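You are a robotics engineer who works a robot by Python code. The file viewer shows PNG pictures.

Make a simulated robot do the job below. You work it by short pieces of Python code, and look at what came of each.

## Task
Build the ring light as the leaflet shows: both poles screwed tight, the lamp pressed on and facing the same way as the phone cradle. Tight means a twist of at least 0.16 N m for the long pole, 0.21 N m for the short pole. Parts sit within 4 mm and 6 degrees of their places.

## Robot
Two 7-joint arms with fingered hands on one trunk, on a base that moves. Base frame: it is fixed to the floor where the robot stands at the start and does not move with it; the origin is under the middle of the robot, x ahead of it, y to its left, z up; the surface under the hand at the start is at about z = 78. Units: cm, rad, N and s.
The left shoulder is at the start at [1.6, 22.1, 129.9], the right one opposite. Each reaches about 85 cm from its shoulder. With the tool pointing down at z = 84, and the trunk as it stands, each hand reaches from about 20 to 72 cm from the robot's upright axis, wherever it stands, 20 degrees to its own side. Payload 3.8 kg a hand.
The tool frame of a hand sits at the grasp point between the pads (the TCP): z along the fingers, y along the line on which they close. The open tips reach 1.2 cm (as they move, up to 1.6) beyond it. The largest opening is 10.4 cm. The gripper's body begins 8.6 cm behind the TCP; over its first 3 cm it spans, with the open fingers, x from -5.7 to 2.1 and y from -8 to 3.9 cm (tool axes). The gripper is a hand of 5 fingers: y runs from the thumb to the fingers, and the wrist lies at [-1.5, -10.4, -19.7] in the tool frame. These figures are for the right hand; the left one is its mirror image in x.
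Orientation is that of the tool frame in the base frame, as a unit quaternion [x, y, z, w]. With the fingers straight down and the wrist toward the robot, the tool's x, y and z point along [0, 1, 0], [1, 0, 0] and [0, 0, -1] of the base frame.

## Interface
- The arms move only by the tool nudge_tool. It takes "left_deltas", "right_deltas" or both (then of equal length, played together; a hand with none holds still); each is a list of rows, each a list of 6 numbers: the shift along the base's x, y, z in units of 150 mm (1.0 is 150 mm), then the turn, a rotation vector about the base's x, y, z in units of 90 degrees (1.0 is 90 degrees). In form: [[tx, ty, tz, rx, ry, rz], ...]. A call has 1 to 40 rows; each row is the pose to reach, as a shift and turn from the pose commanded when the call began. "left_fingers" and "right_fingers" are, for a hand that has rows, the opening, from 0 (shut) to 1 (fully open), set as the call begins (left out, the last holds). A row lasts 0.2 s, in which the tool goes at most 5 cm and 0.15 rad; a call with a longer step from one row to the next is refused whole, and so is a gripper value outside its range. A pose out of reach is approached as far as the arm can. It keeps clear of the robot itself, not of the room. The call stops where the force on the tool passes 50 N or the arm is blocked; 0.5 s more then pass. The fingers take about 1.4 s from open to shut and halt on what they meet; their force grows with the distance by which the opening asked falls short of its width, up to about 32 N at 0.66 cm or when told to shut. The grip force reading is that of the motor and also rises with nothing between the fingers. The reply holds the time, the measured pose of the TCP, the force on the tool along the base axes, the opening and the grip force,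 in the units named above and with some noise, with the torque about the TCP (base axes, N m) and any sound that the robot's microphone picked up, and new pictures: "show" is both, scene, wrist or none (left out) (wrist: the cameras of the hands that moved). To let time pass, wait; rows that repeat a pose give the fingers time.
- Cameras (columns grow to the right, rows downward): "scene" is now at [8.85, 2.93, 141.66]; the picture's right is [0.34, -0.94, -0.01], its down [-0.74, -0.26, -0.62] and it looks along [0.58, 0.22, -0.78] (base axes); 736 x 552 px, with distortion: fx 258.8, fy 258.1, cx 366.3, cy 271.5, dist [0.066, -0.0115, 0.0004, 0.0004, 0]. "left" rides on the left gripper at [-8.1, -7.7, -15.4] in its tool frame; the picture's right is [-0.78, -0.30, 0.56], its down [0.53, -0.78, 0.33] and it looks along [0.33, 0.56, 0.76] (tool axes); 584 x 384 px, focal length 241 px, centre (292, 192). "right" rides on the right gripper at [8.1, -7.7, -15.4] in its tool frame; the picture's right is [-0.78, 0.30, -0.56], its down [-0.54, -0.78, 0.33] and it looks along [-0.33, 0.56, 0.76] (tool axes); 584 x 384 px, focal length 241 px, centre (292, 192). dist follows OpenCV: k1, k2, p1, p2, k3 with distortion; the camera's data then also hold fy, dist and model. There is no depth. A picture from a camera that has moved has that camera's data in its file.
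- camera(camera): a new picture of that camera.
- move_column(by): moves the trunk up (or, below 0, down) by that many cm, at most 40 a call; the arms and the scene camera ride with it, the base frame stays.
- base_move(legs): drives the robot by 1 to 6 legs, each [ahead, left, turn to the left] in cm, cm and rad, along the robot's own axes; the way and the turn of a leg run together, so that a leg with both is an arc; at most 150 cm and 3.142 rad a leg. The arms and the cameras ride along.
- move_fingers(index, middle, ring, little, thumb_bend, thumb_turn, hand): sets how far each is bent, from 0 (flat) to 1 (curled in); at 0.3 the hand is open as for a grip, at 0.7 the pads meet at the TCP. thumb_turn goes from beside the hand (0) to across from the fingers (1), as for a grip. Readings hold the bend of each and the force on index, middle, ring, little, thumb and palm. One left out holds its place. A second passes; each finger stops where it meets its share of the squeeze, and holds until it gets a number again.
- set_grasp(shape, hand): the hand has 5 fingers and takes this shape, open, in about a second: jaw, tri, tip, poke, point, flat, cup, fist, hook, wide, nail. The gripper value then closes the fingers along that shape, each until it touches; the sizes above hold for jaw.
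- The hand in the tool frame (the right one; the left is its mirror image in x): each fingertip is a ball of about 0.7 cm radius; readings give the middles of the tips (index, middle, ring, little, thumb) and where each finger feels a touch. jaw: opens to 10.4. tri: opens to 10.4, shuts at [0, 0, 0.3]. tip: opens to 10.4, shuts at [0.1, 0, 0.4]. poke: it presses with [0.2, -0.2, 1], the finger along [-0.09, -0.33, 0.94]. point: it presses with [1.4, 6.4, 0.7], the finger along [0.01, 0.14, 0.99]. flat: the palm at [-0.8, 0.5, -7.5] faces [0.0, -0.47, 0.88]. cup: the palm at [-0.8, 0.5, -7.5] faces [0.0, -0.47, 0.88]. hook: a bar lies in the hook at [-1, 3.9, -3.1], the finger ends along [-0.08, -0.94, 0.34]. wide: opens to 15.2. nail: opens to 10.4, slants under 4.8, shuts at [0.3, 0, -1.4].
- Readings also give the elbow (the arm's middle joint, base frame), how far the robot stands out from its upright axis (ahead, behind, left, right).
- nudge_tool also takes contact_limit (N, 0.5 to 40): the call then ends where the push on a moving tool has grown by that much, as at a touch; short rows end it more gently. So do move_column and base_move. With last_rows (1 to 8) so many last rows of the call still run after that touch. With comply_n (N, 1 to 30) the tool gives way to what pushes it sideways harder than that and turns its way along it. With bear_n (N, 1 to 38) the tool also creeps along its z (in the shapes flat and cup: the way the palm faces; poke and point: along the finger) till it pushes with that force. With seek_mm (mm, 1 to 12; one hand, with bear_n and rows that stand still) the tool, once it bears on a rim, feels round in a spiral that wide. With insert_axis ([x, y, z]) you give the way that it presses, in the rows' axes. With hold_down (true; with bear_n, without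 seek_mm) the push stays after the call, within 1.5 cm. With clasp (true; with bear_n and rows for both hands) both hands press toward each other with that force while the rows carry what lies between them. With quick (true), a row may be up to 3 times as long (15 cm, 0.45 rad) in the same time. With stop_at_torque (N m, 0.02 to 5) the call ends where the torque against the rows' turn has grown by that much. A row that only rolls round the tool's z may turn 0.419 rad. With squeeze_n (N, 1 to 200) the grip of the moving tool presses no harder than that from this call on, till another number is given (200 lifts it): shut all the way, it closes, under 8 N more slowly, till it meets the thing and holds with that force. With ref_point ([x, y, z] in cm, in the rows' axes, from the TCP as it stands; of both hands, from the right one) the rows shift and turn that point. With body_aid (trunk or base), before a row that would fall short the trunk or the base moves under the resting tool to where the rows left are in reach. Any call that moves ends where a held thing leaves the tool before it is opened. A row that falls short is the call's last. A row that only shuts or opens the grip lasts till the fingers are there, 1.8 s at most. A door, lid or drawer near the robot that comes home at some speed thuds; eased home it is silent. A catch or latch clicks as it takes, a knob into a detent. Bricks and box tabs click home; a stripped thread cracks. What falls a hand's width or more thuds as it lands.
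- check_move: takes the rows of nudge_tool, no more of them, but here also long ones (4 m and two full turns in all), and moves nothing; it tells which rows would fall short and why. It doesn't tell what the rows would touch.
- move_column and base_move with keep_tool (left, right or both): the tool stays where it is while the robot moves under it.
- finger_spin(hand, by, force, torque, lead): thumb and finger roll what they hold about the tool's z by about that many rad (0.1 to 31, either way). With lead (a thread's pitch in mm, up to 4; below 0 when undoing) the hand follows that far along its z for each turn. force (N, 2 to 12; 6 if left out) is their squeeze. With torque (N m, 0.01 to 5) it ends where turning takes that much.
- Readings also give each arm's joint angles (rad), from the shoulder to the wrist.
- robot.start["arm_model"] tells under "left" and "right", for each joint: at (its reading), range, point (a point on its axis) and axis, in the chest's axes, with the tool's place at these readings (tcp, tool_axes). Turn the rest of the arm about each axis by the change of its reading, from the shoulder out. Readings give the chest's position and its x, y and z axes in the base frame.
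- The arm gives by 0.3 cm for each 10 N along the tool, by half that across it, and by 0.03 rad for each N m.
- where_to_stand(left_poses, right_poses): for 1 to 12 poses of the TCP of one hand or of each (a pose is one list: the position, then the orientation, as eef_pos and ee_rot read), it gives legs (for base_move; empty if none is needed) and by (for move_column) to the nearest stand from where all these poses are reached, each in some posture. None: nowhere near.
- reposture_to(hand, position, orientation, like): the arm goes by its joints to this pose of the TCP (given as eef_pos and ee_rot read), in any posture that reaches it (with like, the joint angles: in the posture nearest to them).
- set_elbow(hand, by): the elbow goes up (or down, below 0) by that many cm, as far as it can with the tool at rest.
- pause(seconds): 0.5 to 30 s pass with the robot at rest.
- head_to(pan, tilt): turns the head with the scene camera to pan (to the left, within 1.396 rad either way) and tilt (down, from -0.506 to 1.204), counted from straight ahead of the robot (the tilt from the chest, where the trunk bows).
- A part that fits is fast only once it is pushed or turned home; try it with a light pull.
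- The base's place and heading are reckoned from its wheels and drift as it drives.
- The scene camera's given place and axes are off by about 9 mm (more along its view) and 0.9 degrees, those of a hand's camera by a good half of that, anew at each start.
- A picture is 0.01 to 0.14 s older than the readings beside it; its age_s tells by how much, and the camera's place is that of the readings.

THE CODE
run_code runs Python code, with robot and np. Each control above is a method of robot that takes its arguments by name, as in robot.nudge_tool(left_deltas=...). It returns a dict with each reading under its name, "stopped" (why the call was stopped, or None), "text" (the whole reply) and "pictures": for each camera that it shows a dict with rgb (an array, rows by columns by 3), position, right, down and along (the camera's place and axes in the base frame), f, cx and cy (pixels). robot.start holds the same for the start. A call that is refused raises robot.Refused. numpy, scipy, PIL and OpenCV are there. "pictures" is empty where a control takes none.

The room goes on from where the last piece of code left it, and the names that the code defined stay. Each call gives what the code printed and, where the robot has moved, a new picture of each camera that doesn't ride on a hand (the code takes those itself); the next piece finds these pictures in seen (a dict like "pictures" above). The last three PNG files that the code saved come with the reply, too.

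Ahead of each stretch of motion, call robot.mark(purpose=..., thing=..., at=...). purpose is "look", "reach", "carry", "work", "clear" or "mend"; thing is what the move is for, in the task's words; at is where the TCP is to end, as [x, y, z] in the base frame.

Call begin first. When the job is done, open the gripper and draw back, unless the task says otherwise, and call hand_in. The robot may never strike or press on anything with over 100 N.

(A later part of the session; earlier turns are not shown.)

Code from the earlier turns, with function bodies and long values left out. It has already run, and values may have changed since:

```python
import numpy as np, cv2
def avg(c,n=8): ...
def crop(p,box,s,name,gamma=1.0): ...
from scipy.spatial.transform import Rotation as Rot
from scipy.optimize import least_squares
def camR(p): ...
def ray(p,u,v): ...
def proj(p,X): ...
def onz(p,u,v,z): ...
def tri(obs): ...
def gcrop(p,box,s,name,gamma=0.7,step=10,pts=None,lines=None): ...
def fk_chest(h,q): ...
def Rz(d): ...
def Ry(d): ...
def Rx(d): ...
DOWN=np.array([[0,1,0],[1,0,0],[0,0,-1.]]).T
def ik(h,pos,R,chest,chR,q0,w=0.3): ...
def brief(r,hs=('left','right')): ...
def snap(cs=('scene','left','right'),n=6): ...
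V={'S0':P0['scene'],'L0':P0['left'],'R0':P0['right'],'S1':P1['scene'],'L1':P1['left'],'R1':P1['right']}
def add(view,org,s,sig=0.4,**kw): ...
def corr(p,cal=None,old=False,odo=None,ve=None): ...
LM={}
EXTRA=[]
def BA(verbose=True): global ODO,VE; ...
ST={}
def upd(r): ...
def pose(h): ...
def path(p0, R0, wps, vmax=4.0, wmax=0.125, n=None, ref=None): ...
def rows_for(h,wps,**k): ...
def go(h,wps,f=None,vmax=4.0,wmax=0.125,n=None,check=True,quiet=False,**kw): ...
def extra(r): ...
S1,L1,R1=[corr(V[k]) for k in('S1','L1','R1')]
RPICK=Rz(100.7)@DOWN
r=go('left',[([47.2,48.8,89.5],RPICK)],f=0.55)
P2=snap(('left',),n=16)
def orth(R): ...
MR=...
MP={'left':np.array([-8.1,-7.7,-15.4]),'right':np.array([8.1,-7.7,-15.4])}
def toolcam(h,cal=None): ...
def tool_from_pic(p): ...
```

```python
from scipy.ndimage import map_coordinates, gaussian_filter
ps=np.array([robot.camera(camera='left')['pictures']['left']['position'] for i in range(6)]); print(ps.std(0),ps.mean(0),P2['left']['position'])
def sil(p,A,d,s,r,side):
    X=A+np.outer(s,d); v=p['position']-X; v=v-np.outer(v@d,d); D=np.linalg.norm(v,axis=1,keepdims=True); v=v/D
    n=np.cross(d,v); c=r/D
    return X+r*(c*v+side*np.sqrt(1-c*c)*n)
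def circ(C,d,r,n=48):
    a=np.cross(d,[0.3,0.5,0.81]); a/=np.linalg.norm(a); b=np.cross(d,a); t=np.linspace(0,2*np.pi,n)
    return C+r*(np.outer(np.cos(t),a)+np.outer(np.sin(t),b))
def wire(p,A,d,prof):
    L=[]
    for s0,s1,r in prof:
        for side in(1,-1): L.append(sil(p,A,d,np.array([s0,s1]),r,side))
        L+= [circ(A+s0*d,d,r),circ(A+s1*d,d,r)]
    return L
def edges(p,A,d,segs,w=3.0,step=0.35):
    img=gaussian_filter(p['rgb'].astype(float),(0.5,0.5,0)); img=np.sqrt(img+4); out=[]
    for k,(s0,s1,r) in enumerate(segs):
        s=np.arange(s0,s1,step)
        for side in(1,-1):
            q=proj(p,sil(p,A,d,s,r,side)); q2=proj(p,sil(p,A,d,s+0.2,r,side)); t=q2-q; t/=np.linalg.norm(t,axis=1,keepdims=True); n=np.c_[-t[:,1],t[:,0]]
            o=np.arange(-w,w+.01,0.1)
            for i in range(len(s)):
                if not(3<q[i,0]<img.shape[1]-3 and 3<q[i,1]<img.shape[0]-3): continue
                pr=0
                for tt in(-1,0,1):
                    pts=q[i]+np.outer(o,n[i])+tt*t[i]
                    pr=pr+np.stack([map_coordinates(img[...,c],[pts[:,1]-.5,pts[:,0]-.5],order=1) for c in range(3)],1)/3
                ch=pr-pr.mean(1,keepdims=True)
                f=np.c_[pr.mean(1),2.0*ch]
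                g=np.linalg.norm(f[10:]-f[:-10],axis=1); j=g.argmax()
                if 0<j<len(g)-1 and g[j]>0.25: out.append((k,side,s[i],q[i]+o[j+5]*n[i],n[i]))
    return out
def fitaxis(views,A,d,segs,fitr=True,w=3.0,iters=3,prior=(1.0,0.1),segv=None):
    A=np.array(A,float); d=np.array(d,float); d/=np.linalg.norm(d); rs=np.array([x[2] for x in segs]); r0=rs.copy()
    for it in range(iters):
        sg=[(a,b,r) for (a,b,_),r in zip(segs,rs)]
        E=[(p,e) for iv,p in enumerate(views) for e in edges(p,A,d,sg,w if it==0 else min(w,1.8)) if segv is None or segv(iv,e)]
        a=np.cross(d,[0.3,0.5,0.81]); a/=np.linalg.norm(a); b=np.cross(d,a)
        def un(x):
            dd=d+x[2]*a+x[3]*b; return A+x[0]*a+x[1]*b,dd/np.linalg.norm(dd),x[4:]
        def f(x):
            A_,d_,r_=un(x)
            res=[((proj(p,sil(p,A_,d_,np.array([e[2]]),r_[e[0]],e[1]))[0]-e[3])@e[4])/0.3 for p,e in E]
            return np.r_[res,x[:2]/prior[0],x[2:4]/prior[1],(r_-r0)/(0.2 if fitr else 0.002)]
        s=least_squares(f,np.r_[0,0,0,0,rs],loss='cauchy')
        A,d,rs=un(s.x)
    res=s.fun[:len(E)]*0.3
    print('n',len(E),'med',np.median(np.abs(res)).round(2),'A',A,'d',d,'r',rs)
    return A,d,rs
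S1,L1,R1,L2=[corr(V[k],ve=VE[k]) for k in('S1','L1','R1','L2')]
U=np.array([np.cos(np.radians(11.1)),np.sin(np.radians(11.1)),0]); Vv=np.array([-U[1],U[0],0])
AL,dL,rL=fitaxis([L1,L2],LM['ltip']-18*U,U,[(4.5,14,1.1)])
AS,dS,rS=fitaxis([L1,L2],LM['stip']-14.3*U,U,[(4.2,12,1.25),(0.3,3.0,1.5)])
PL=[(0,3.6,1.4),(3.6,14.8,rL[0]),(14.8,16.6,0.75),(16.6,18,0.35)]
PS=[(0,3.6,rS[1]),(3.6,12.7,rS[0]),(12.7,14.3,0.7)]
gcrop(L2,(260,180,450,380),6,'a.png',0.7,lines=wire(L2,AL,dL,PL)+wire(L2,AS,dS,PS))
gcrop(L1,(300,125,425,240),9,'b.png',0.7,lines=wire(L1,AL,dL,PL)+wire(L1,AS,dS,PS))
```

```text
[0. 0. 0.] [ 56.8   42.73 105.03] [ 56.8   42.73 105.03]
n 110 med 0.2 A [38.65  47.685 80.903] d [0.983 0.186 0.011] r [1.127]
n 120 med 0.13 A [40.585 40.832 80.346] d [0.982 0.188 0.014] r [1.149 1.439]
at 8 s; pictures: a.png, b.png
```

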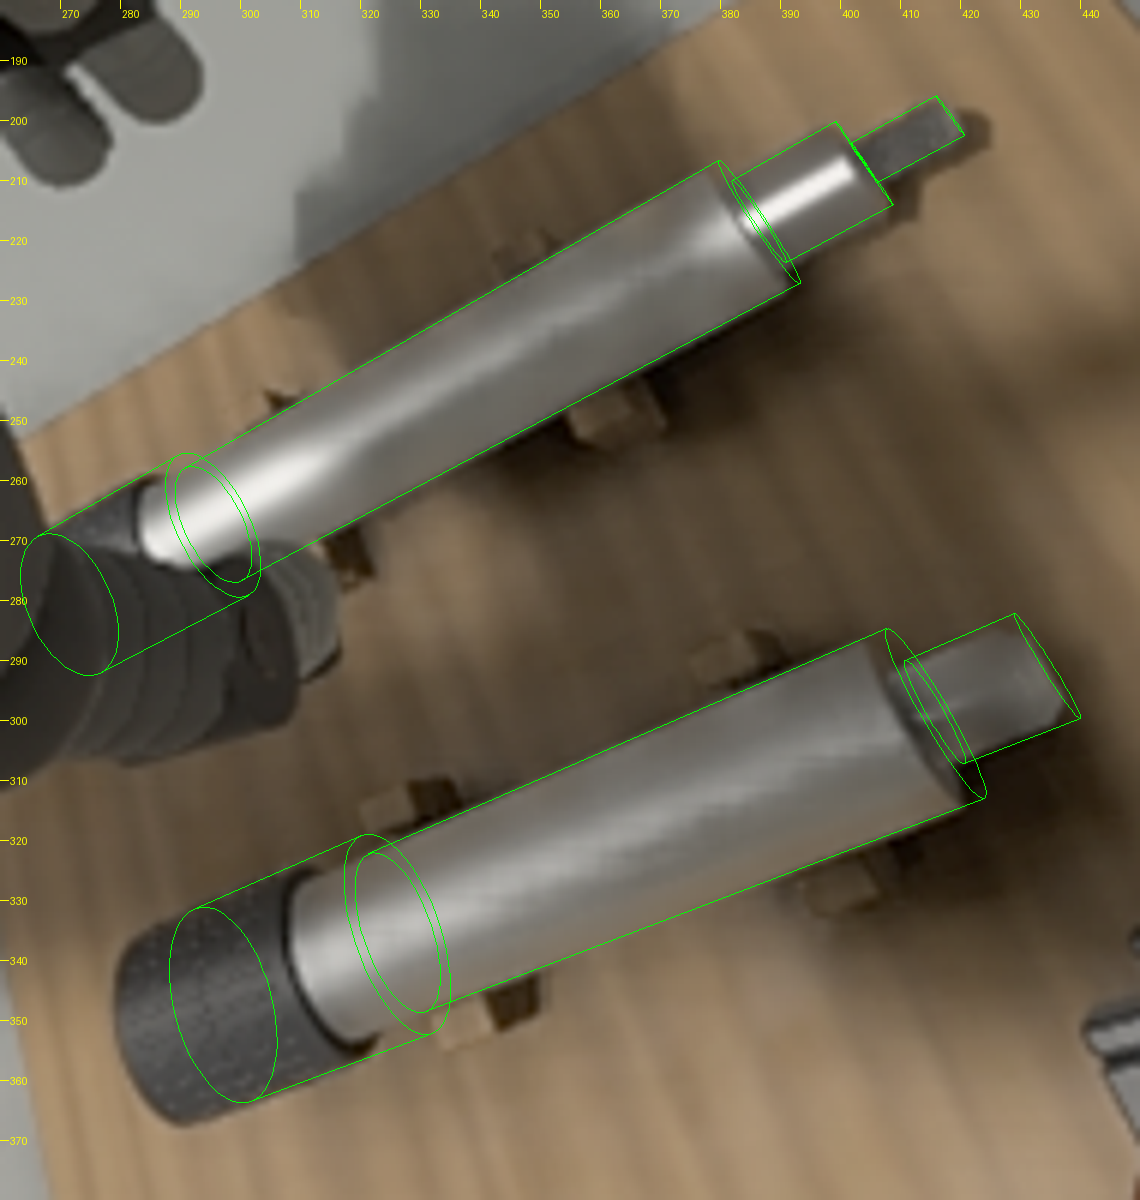

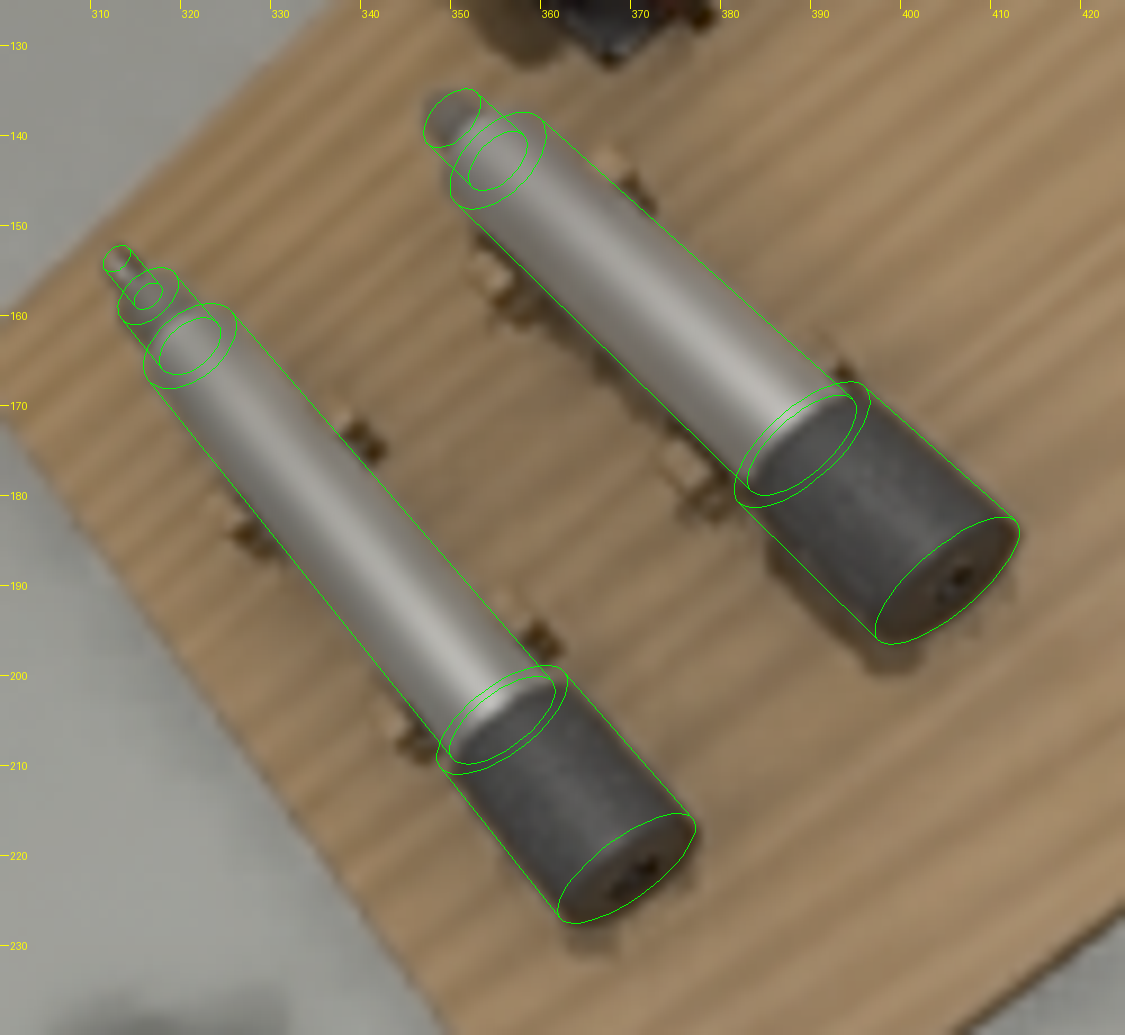

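```python
def dcurve(p,curve,uv):
    q=proj(p,curve); a=q[:-1]; b=q[1:]; ab=b-a
    t=np.clip(((uv-a)*ab).sum(1)/((ab*ab).sum(1)+1e-12),0,1); e=uv-(a+t[:,None]*ab); dd=np.linalg.norm(e,axis=1); j=dd.argmin()
    return dd[j]*np.sign(ab[j,0]*e[j,1]-ab[j,1]*e[j,0]+1e-12)
def pts(org,s,L): return [np.array(org)+np.array(x)/s for x in L]
EL=[(p,e) for p in (L1,L2) for e in edges(p,AL,dL,[(4.5,14,rL[0])],1.8)]
ES=[(p,e) for p in (L1,L2) for e in edges(p,AS,dS,[(4.2,12,rS[0]),(0.3,3.0,rS[1])],1.8)]
def un(x):
    return dict(AL=x[0:3],dL=np.array([np.cos(x[3]),np.sin(x[3]),x[4]]),AS=x[5:8],dS=np.array([np.cos(x[8]),np.sin(x[8]),x[9]]),rt=x[10],rc=x[11],lc=x[12],shL=x[13],spL=x[14],tL=x[15],shS=x[16],tS=x[17])
def f(x):
    m=un(x); res=[]
    for E,A,d in((EL,m['AL'],m['dL']),(ES,m['AS'],m['dS'])):
        res+=[((proj(p,sil(p,A,d,np.array([e[2]]),[m['rt'],m['rc']][e[0]],e[1]))[0]-e[3])@e[4])/1.0 for p,e in E]
    A,d=m['AS'],m['dS']
    for uv in pts((270,270),8,[(72,620),(80,560),(90,705),(125,760)]): res.append(dcurve(L2,circ(A,d,m['rc']),uv)/.4)
    for uv in pts((270,270),8,[(307,530),(312,480),(325,600),(360,655)]): res.append(dcurve(L2,circ(A+m['lc']*d,d,m['rt']),uv)/.4)
    for uv in pts((270,270),8,[(1098,205),(1150,290)]): res.append(dcurve(L2,circ(A+m['shS']*d,d,m['rt']),uv)/.4)
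    res+=list((proj(L2,A+m['tS']*d)[0]-[270+1317/8,270+172/8])/.4)
    res+=list((proj(L1,A)[0]-[300+955/9,125+582/9])/.5)
    res+=list((proj(S1,A)[0]-[300+445/8,230+553/8])/.8)
    for uv in pts((300,125),9,[(780,420),(820,392)]): res.append(dcurve(L1,circ(A+m['lc']*d,d,m['rc']),uv)/.4)
    A,d=m['AL'],m['dL']
    for uv in pts((260,145),7,[(164,850),(170,880),(168,820)]): res.append(dcurve(L2,circ(A+m['lc']*d,d,m['rt']),uv)/.4)
    for uv in pts((260,145),7,[(848,490),(885,545)]): res.append(dcurve(L2,circ(A+m['shL']*d,d,m['rt']),uv)/.4)
    for uv in pts((260,145),7,[(997,432),(1020,462)]): res.append(dcurve(L2,circ(A+m['spL']*d,d,0.75),uv)/.4)
    res+=list((proj(L2,A+m['tL']*d)[0]-[260+1109/7,145+381/7])/.4)
    res+=list((proj(L1,A+m['tL']*d)[0]-[220+558/6,924/6])/.7)
    res+=list((proj(L1,A)[0]-[300+635/9,125+874/9])/.5)
    res+=list((proj(S1,A)[0]-[300+251/8,230+503/8])/.8)
    for uv in pts((300,125),9,[(478,705),(520,675)]): res.append(dcurve(L1,circ(A+m['lc']*d,d,m['rc']),uv)/.4)
    res+=[x[4]/.005,x[9]/.005]
    return np.array(res)
s=least_squares(f,np.r_[AL,.19,0,AS,.19,0,1.12,1.42,3.4,14.6,16.6,18,12.5,14.3],loss='soft_l1')
PM=un(s.x); print(PM, np.degrees(s.x[[3,8]]), s.cost)
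PL=[(0,PM['lc'],PM['rc']),(PM['lc'],PM['shL'],PM['rt']),(PM['shL'],PM['spL'],0.75),(PM['spL'],PM['tL'],0.35)]
PS=[(0,PM['lc'],PM['rc']),(PM['lc'],PM['shS'],PM['rt']),(PM['shS'],PM['tS'],0.68)]
AL,dL,AS,dS=[PM[k] for k in('AL','dL','AS','dS')]
gcrop(L2,(260,180,450,380),6,'a.png',0.7,lines=wire(L2,AL,dL,PL)+wire(L2,AS,dS,PS))
for nm,uv in [('L post far',(260+705/7,145+735/7)),('L post near',(260+383/7,145+890/7))]:
    X=onz(L2,*uv,80.5); print(nm,(X-AL)@dL,(X-AL)@Vv)
for nm,uv in [('S post far',(270+1040/8,270+462/8)),('S post near',(270+535/8,270+645/8)),('S post far l',(270+883/8,270+160/8)),('S post near l',(270+440/8,270+362/8))]:
    X=onz(L2,*uv,80.5); print(nm,(X-AS)@dS,(X-AS)@Vv)
```

```text
{'AL': array([38.361, 47.522, 81.351]), 'dL': array([ 0.982,  0.189, -0.01 ]), 'AS': array([40.082, 40.722, 81.301]), 'dS': array([ 0.982,  0.186, -0.004]), 'rt': np.float64(1.1186781594954123), 'rc': np.float64(1.4079484506893654), 'lc': np.float64(3.3339475003291357), 'shL': np.float64(14.72568604164185), 'spL': np.float64(16.832620712791513), 'tL': np.float64(18.301598118305492), 'shS': np.float64(13.023913553322025), 'tS': np.float64(14.86559602790713)} [10.916 10.736] 49.85970832857926
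L post far 11.295784244457966 -1.454952636253976
L post near 5.710452601763502 -1.2539298888072532
S post far 10.91022195527996 -1.5424967838447845
S post near 4.680431984432969 -1.4617422123960786
S post far l 10.847387294424056 1.6029922081366914
S post near l 4.733995505055872 1.5779658704243924
at 8 s; pictures: a.png
```

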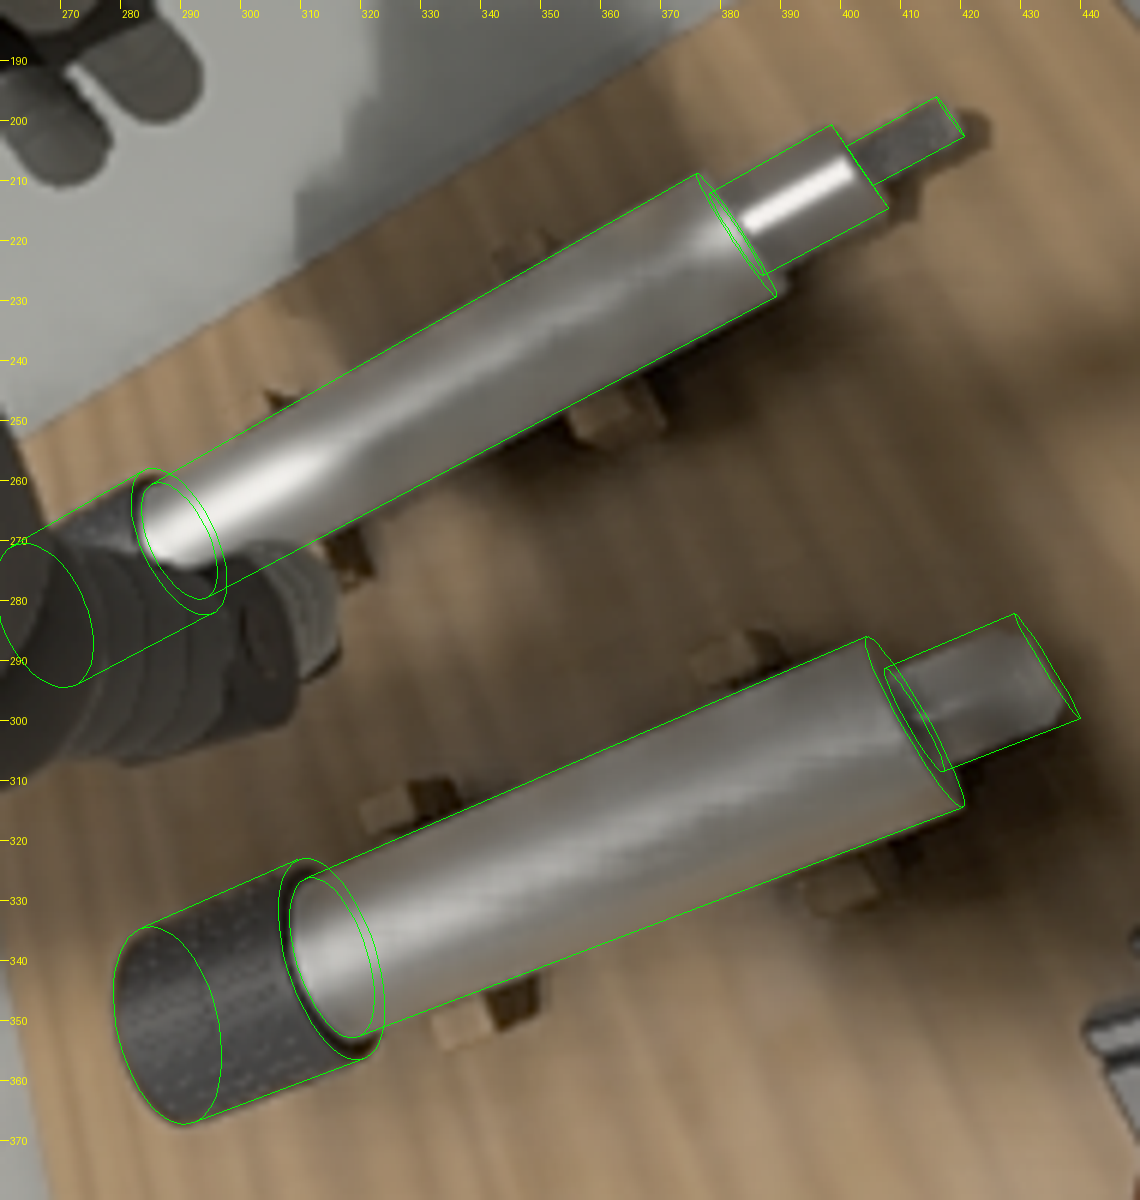

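```python
def cur(h):
    p=robot.camera(camera=h)['pictures'][h]; p['cam']=h; return tool_from_pic(p)
def rows_for(h,wps,**k):
    p0,R0=cur(h); return path(p0,R0,wps,**k)
def grip(h,f,**kw):
    r=upd(robot.nudge_tool(**{h+'_deltas':[[0]*6],h+'_fingers':f},**kw)); brief(r,(h,)); extra(r); print('   tips',r[h+'_fingertips']); return r
RPICK=Rz(100.85)@DOWN
G=AL+8.5*dL; G[2]=81.3
robot.mark(purpose='reach',thing='long pole',at=G.round(1).tolist())
r=go('left',[(G,RPICK)],vmax=2.5)
print(cur('left'),G)
P3=snap(('left',)); V['L3']=P3['left']; L3=corr(V['L3'])
gcrop(L3,(200,130,520,384),4,'a.png',0.7,lines=wire(L3,AL,dL,PL)+wire(L3,AS,dS,PS))
```

```text
t 9.1 stopped: None
  left pos [46.7, 49.06, 81.13] q [-0.096, 0.995, 0.002, 0.001] F [0.3, 0.7, -0.1] T [-0.03, -0.04, -0.02] gap 5.67 grip 0.0
    joints [0.579, 0.024, -0.227, 0.941, -0.499, -1.602, 1.763] elbow [14.83, 37.25, 106.75] ff [0.0, 0.0, 0.1, 0.0, 0.1, 0.0]
  >> left joints allow a turn about the tool's z of: [2.967, -0.349]
(array([46.747, 49.095, 81.199]), array([[-0.981, -0.192,  0.003],
       [-0.192,  0.981,  0.003],
       [-0.003,  0.002, -1.   ]])) [46.707 49.131 81.3  ]
at 9 s; pictures: scene, a.png
```

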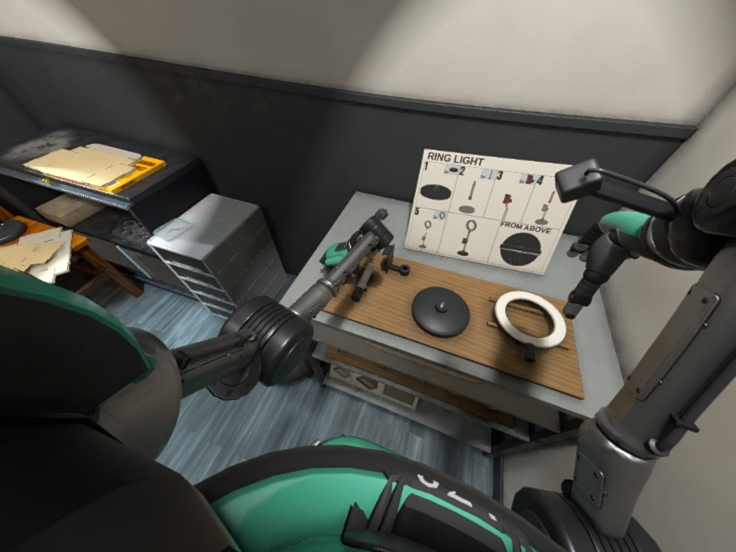

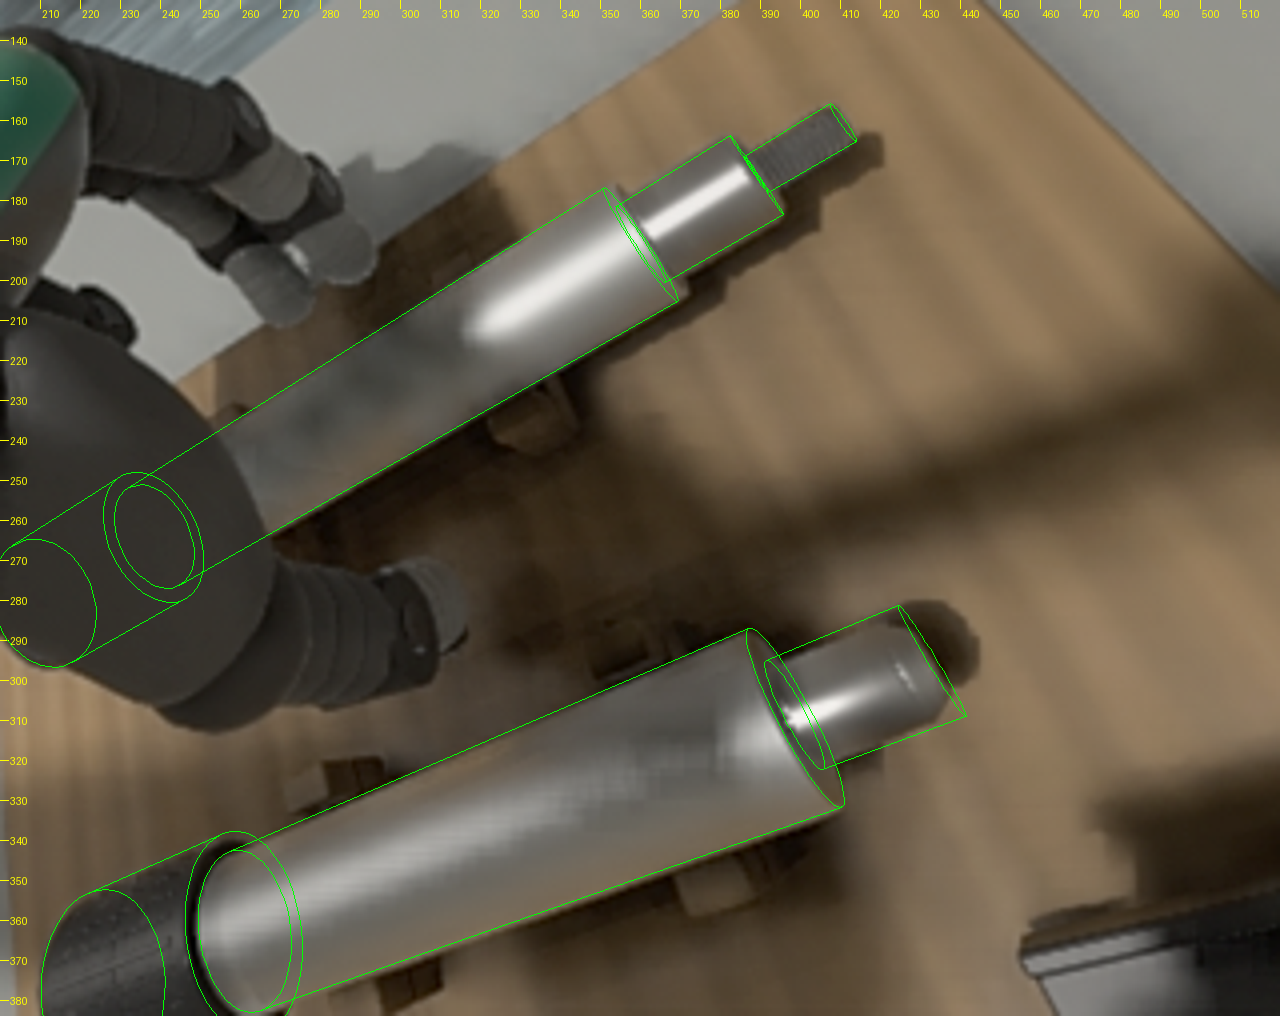

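```python
r=grip('left',0.0)
P4=snap(('left',)); V['L4']=P4['left']; L4=corr(V['L4'])
gcrop(L4,(200,130,450,340),5,'a.png',0.7,lines=wire(L4,AL,dL,PL))
print(cur('left'))
```

```text
t 11.6 stopped: None
  left pos [46.69, 49.03, 81.18] q [-0.095, 0.995, 0.002, 0.001] F [0.4, -0.1, -0.2] T [0.02, -0.02, -0.04] gap 1.17 grip 29.5
    joints [0.578, 0.023, -0.227, 0.944, -0.499, -1.602, 1.763] elbow [14.6, 37.18, 106.85] ff [0.0, 0.6, 0.0, 0.1, 0.4, 0.0]
  >> left joints allow a turn about the tool's z of: [2.967, -0.349]
   tips [[-0.34, 0.9, 0.18], [1.08, -0.25, -0.47], [2.55, -0.69, -6.15], [3.63, -0.79, -6.63], [-0.08, 0.17, -0.4]]
(array([46.731, 48.988, 81.18 ]), array([[-0.981, -0.193,  0.004],
       [-0.193,  0.981,  0.003],
       [-0.004,  0.002, -1.   ]]))
at 12 s; pictures: scene, a.png
```

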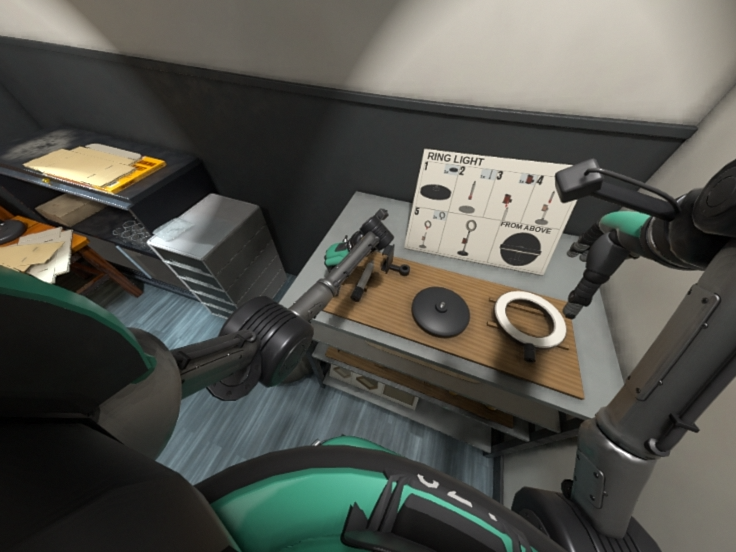

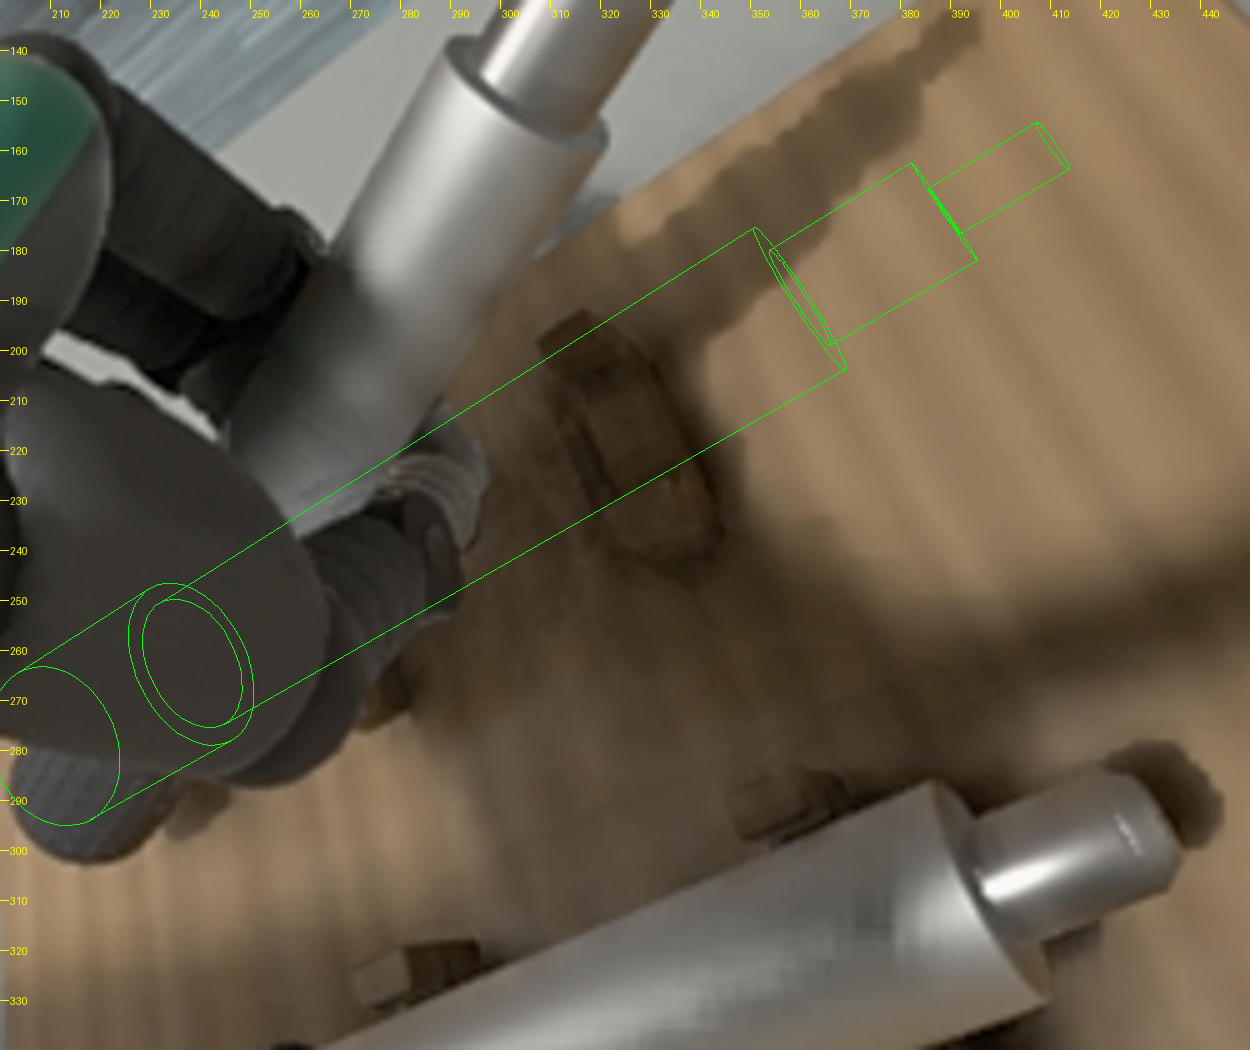

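```python
P4=snap(); L4=corr(P4['left']); S4=corr(P4['scene']); R4=corr(P4['right'])
gcrop(L4,(150,50,450,340),4,'a.png',0.6)
gcrop(S4,(305,200,415,310),9,'b.png',0.6,lines=wire(S4,AL,dL,PL))
gcrop(R4,(0,0,120,140),6,'c.png',0.6)
print(ST['text'])
```

```text
time_s: 11.6
left_eef_pos: [46.69, 49.03, 81.18]
left_ee_rot: [-0.095, 0.995, 0.002, 0.001]
left_wrist_force: [0.4, -0.1, -0.2]
left_mean force: [0.07, 0.16, 0.13]
left_torque: [0.02, -0.02, -0.04]
left_finger_gap: 1.17
left_grip_force: 29.5
left_shape: tri
left_bend: [0.7, 0.74, 0.99, 1.0, 0.67, 1.0]
left_finger forces: [0.0, 0.6, 0.0, 0.1, 0.4, 0.0]
left_fingertips: [[-0.34, 0.9, 0.18], [1.08, -0.25, -0.47], [2.55, -0.69, -6.15], [3.63, -0.79, -6.63], [-0.08, 0.17, -0.4]]
left_touch: [-, [1.55, 1.29, -1.61], -, -, [0.19, -0.43, -2.46]]
left_joint angles: [0.578, 0.023, -0.227, 0.944, -0.499, -1.602, 1.763]
left_elbow: [14.6, 37.18, 106.85]
right_eef_pos: [42.9, 4.55, 111.04]
right_ee_rot: [0.704, 0.71, 0.001, 0.001]
right_wrist_force: [-0.2, -0.2, 0.6]
right_mean force: [-0.1, 0.11, 0.05]
right_torque: [0.03, 0.02, 0.0]
right_finger_gap: 10.39
right_grip_force: 0.0
right_shape: jaw
right_bend: [0.3, 0.3, 0.3, 0.3, 0.3, 0.97]
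right_finger forces: [0.0, 0.0, 0.0, 0.0, 0.0, 0.0]
right_fingertips: [[0.63, 5.77, 0.26], [-1.11, 5.97, 0.43], [-2.77, 5.93, -0.05], [-4.31, 5.66, -1.91], [0.03, -5.88, 0.23]]
right_joint angles: [0.304, -0.169, -0.208, 2.347, -0.374, -2.011, 0.124]
right_elbow: [15.1, -2.21, 102.94]
left joints allow a turn about the tool's z of: [2.967, -0.349]
trunk travel left (down, up): [-37.0, 8.7]
robot x, y, heading: [-0.05, 12.18, 0.19]
stands out: [55.8, 33.6, 32.2, 34.0]
chest position: [-2.43, 11.4, 129.93]
chest axes: [[0.9819, 0.1883, -0.0216], [-0.1884, 0.9821, 0.0], [0.0212, 0.004, 0.9998]]
head pan, tilt: [0.351, 0.88]
at 12 s; pictures: a.png, b.png, c.png
```

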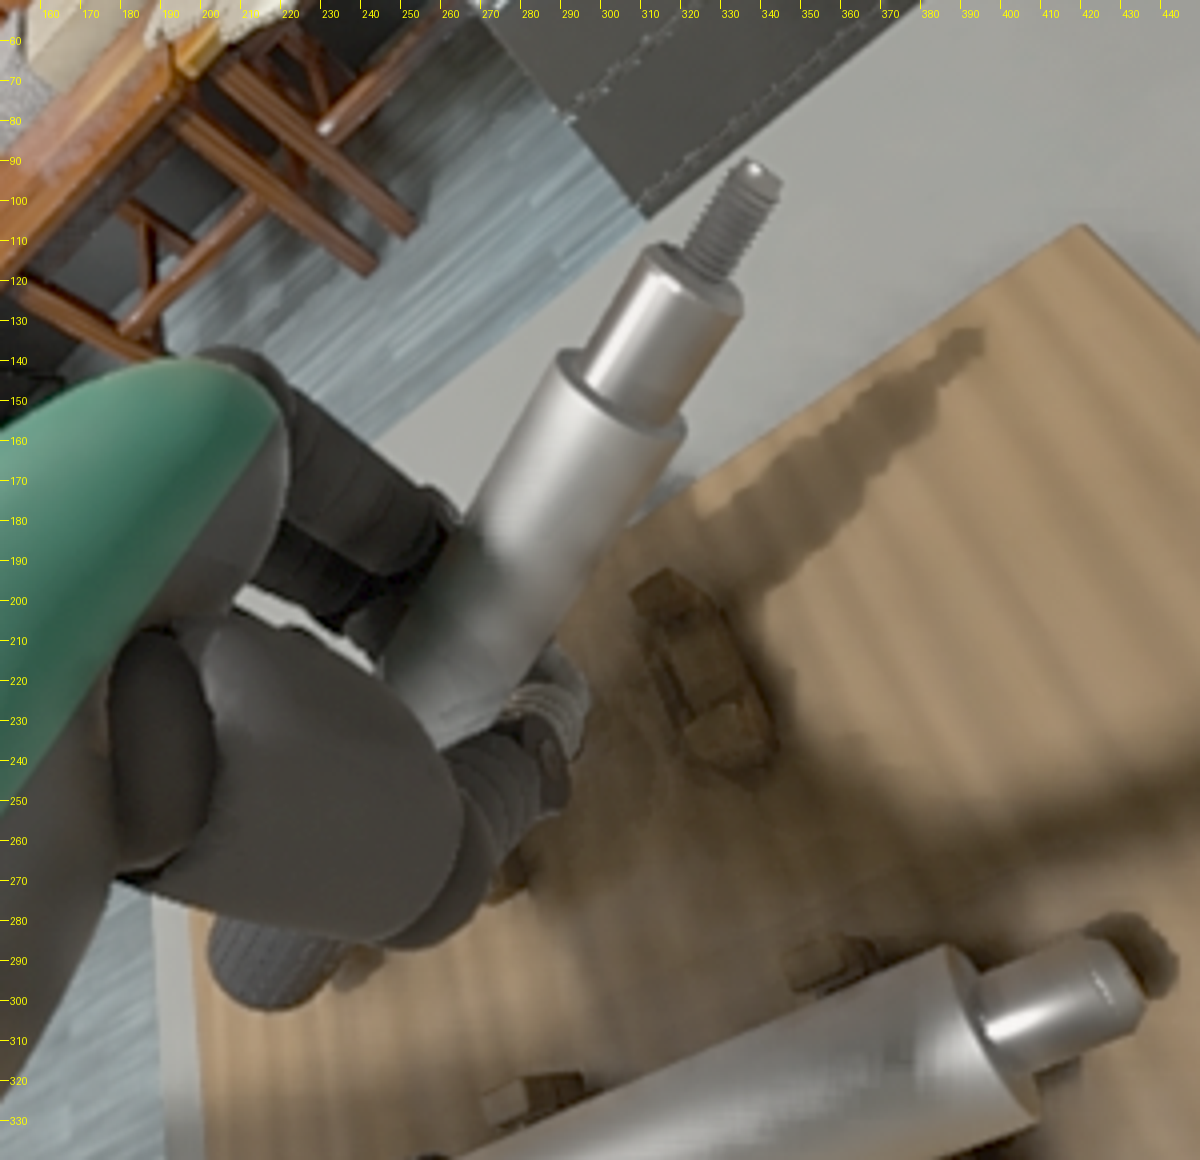

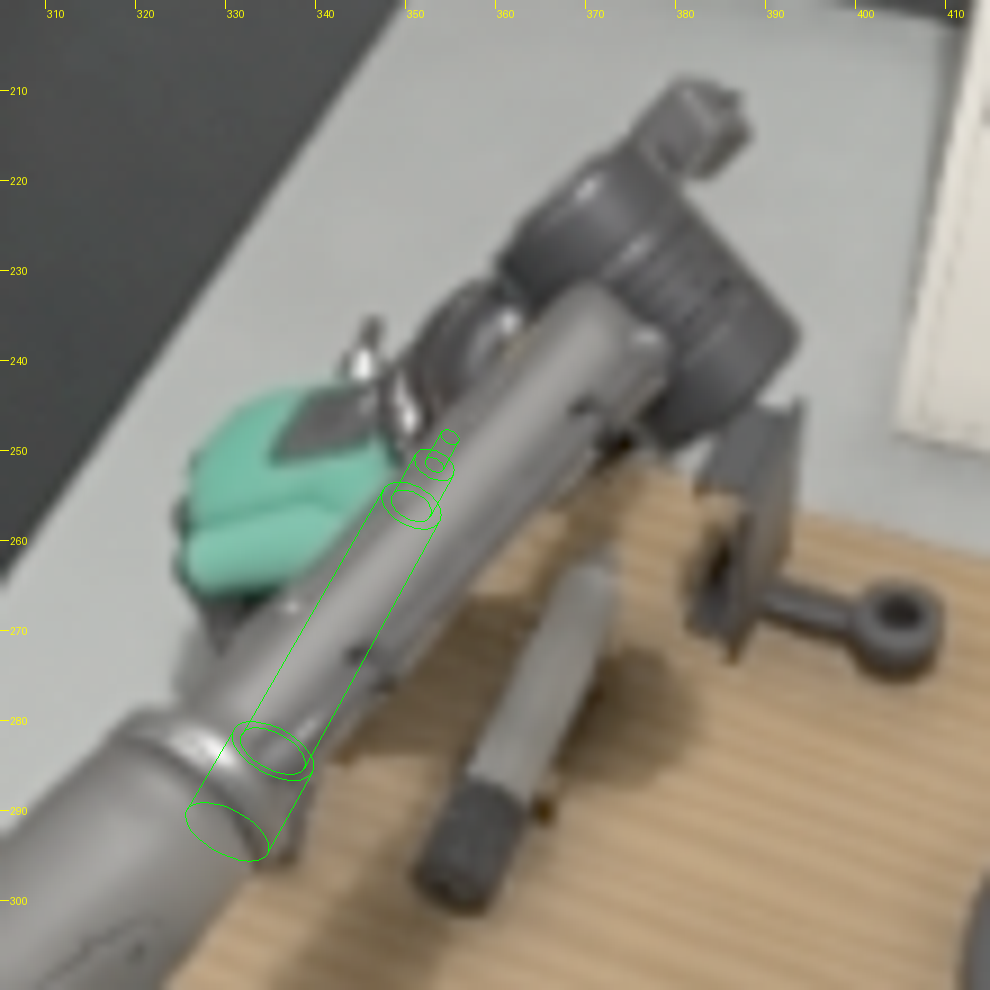

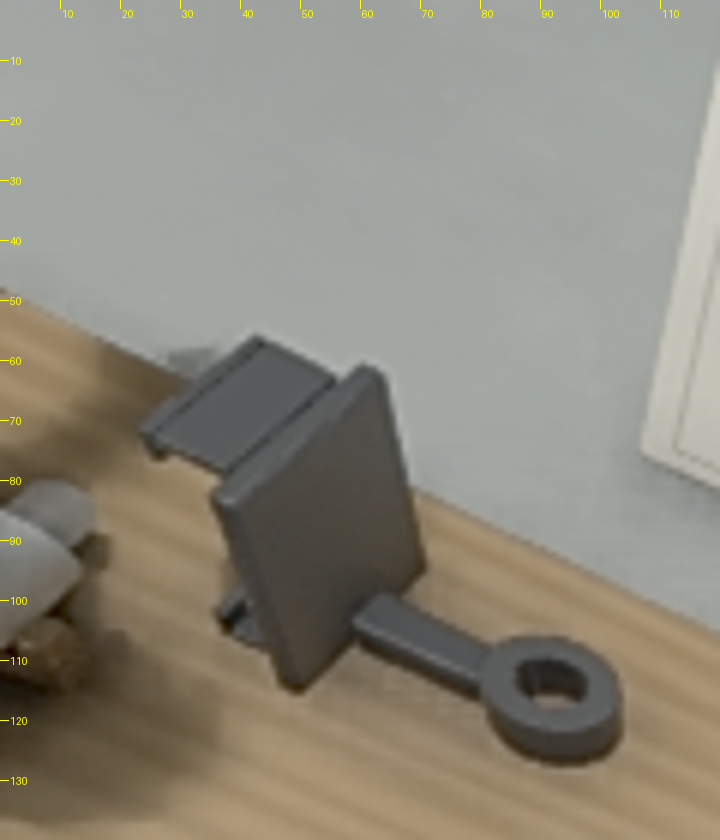

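```python
def dirv(yaw,pit): return np.array([np.cos(yaw)*np.cos(pit),np.sin(yaw)*np.cos(pit),np.sin(pit)])
tp,tR=cur('left')
def f(x):
    A=x[:3]; d=dirv(x[3],x[4]); res=[]
    res+=list((proj(L4,A+PM['tL']*d)[0]-[150+761/4,50+175/4])/.5)
    res+=list((proj(S4,A+PM['tL']*d)[0]-[305+373/9,200+326/9])/.7)
    for uv in pts((150,50),4,[(560,365),(600,412),(645,433),(686,428)]): res.append(dcurve(L4,circ(A+PM['shL']*d,d,PM['rt']),uv)/.5)
    for uv in pts((150,50),4,[(209,950),(225,990),(270,1010),(310,995)]): res.append(dcurve(L4,circ(A,d,PM['rc']),uv)/.5)
    S=[sil(L4,A,d,np.array([4,14.7]),PM['rt'],sd) for sd in(1,-1)]
    for uv in pts((150,50),4,[(555,360),(466,515),(688,435),(600,565),(535,660)]): res.append(min([dcurve(L4,c,uv) for c in S],key=abs)/.5)
    return np.array(res)
s=least_squares(f,np.r_[AL,.25,.3]); A=s.x[:3]; d=dirv(*s.x[3:]); print(A,np.degrees(s.x[3:]),s.fun.round(1))
for t in (0,5.7,8.5,11.3,18.3):
    X=A+t*d; print(t,'along',((X-AL)@dL).round(2),'side',((X-AL)@Vv).round(2),'z',X[2].round(2),'tool',tR.T@(X-tp))
for c in ([1.55,1.29,-1.61],[0.19,-0.43,-2.46]):
    X=tp+tR@c; print('touch dist',np.linalg.norm(np.cross(X-A,d)))
gcrop(L4,(150,50,450,340),4,'a.png',0.6,lines=wire(L4,A,d,PL))
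```

```text
[38.489 46.85  80.707] [21.885 18.836] [ 1.8 -1.  -2.5  0.8 -0.5  1.4 -0.5  0.2 -0.6  1.   0.5 -1.9 -0.6  0.   2.7  0.9  1. ]
0 along 0.0 side -0.68 z 80.71 tool [ 8.503 -0.505  0.437]
5.7 along 5.28 side 0.33 z 82.55 tool [ 3.195  0.503 -1.379]
8.5 along 7.88 side 0.82 z 83.45 tool [ 0.587  0.999 -2.271]
11.3 along 10.47 side 1.32 z 84.36 tool [-2.02   1.494 -3.164]
18.3 along 16.95 side 2.56 z 86.62 tool [-8.539  2.732 -5.394]
touch dist 0.5786017212929838
touch dist 1.4841137190733258
at 12 s; pictures: a.png
```

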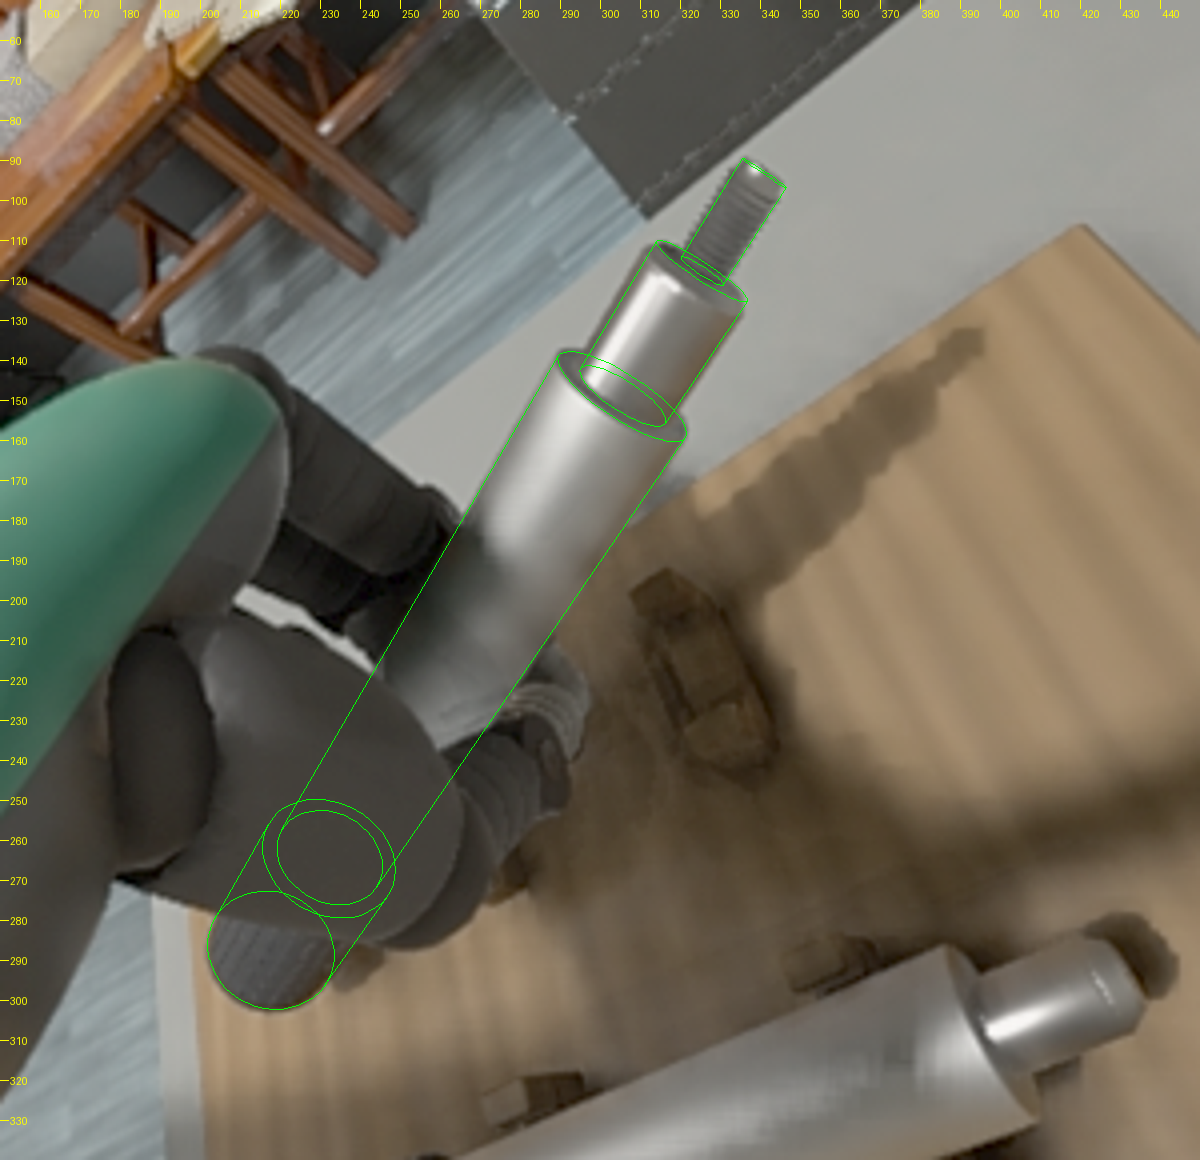

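```python
robot.mark(purpose='mend',thing='long pole',at=[46.7,49.0,81.2])
for f_ in (0.14,0.18,0.22,0.30):
    r=upd(robot.nudge_tool(left_deltas=[[0]*6],left_fingers=f_))
    print(f_,r['left_finger_gap'],r['left_finger forces'],r['left_fingertips'],r.get('left_touch')); extra(r)
P5=snap(('left',)); V['L5']=P5['left']; L5=corr(V['L5'])
gcrop(L5,(190,90,450,340),4.5,'a.png',0.6,lines=wire(L5,AL,dL,PL))
```

```text
0.14 1.43 [0.6, 0.7, 0.1, 0.0, 1.2, 0.0] [[-0.93, 1.51, 0.44], [0.9, 1.53, 0.4], [2.53, -0.63, -5.43], [3.57, -0.81, -6.23], [-0.02, -1.83, 0.34]] [[-0.89, 0.84, 0.29], [0.86, 0.85, 0.22], None, None, [0.0, -1.09, 0.1]]
  >> left joints allow a turn about the tool's z of: [2.967, -0.349]
0.18 1.96 [0.4, 0.3, 0.0, 0.1, 0.5, 0.0] [[-0.93, 1.65, 0.39], [0.85, 1.7, 0.37], [2.53, -0.63, -5.43], [3.57, -0.81, -6.23], [0.01, -1.73, 0.39]] [[-0.87, 1.02, 0.17], None, None, None, [0.03, -0.95, 0.04]]
  >> left joints allow a turn about the tool's z of: [2.967, -0.349]
0.22 2.44 [0.1, 0.0, 0.0, 0.0, 0.0, 0.0] [[-0.9, 1.77, 0.36], [0.89, 1.94, 0.41], [2.53, -0.63, -5.43], [3.57, -0.81, -6.23], [0.12, -1.87, 0.2]] None
  >> left joints allow a turn about the tool's z of: [2.967, -0.349]
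0.3 2.95 [0.0, 0.0, 0.1, 0.0, 0.1, 0.1] [[-0.96, 2.12, 0.35], [0.81, 2.31, 0.36], [2.53, -0.63, -5.43], [3.57, -0.81, -6.23], [-0.04, -2.44, 0.32]] None
  >> left joints allow a turn about the tool's z of: [2.967, -0.349]
at 15 s; pictures: scene, a.png
```

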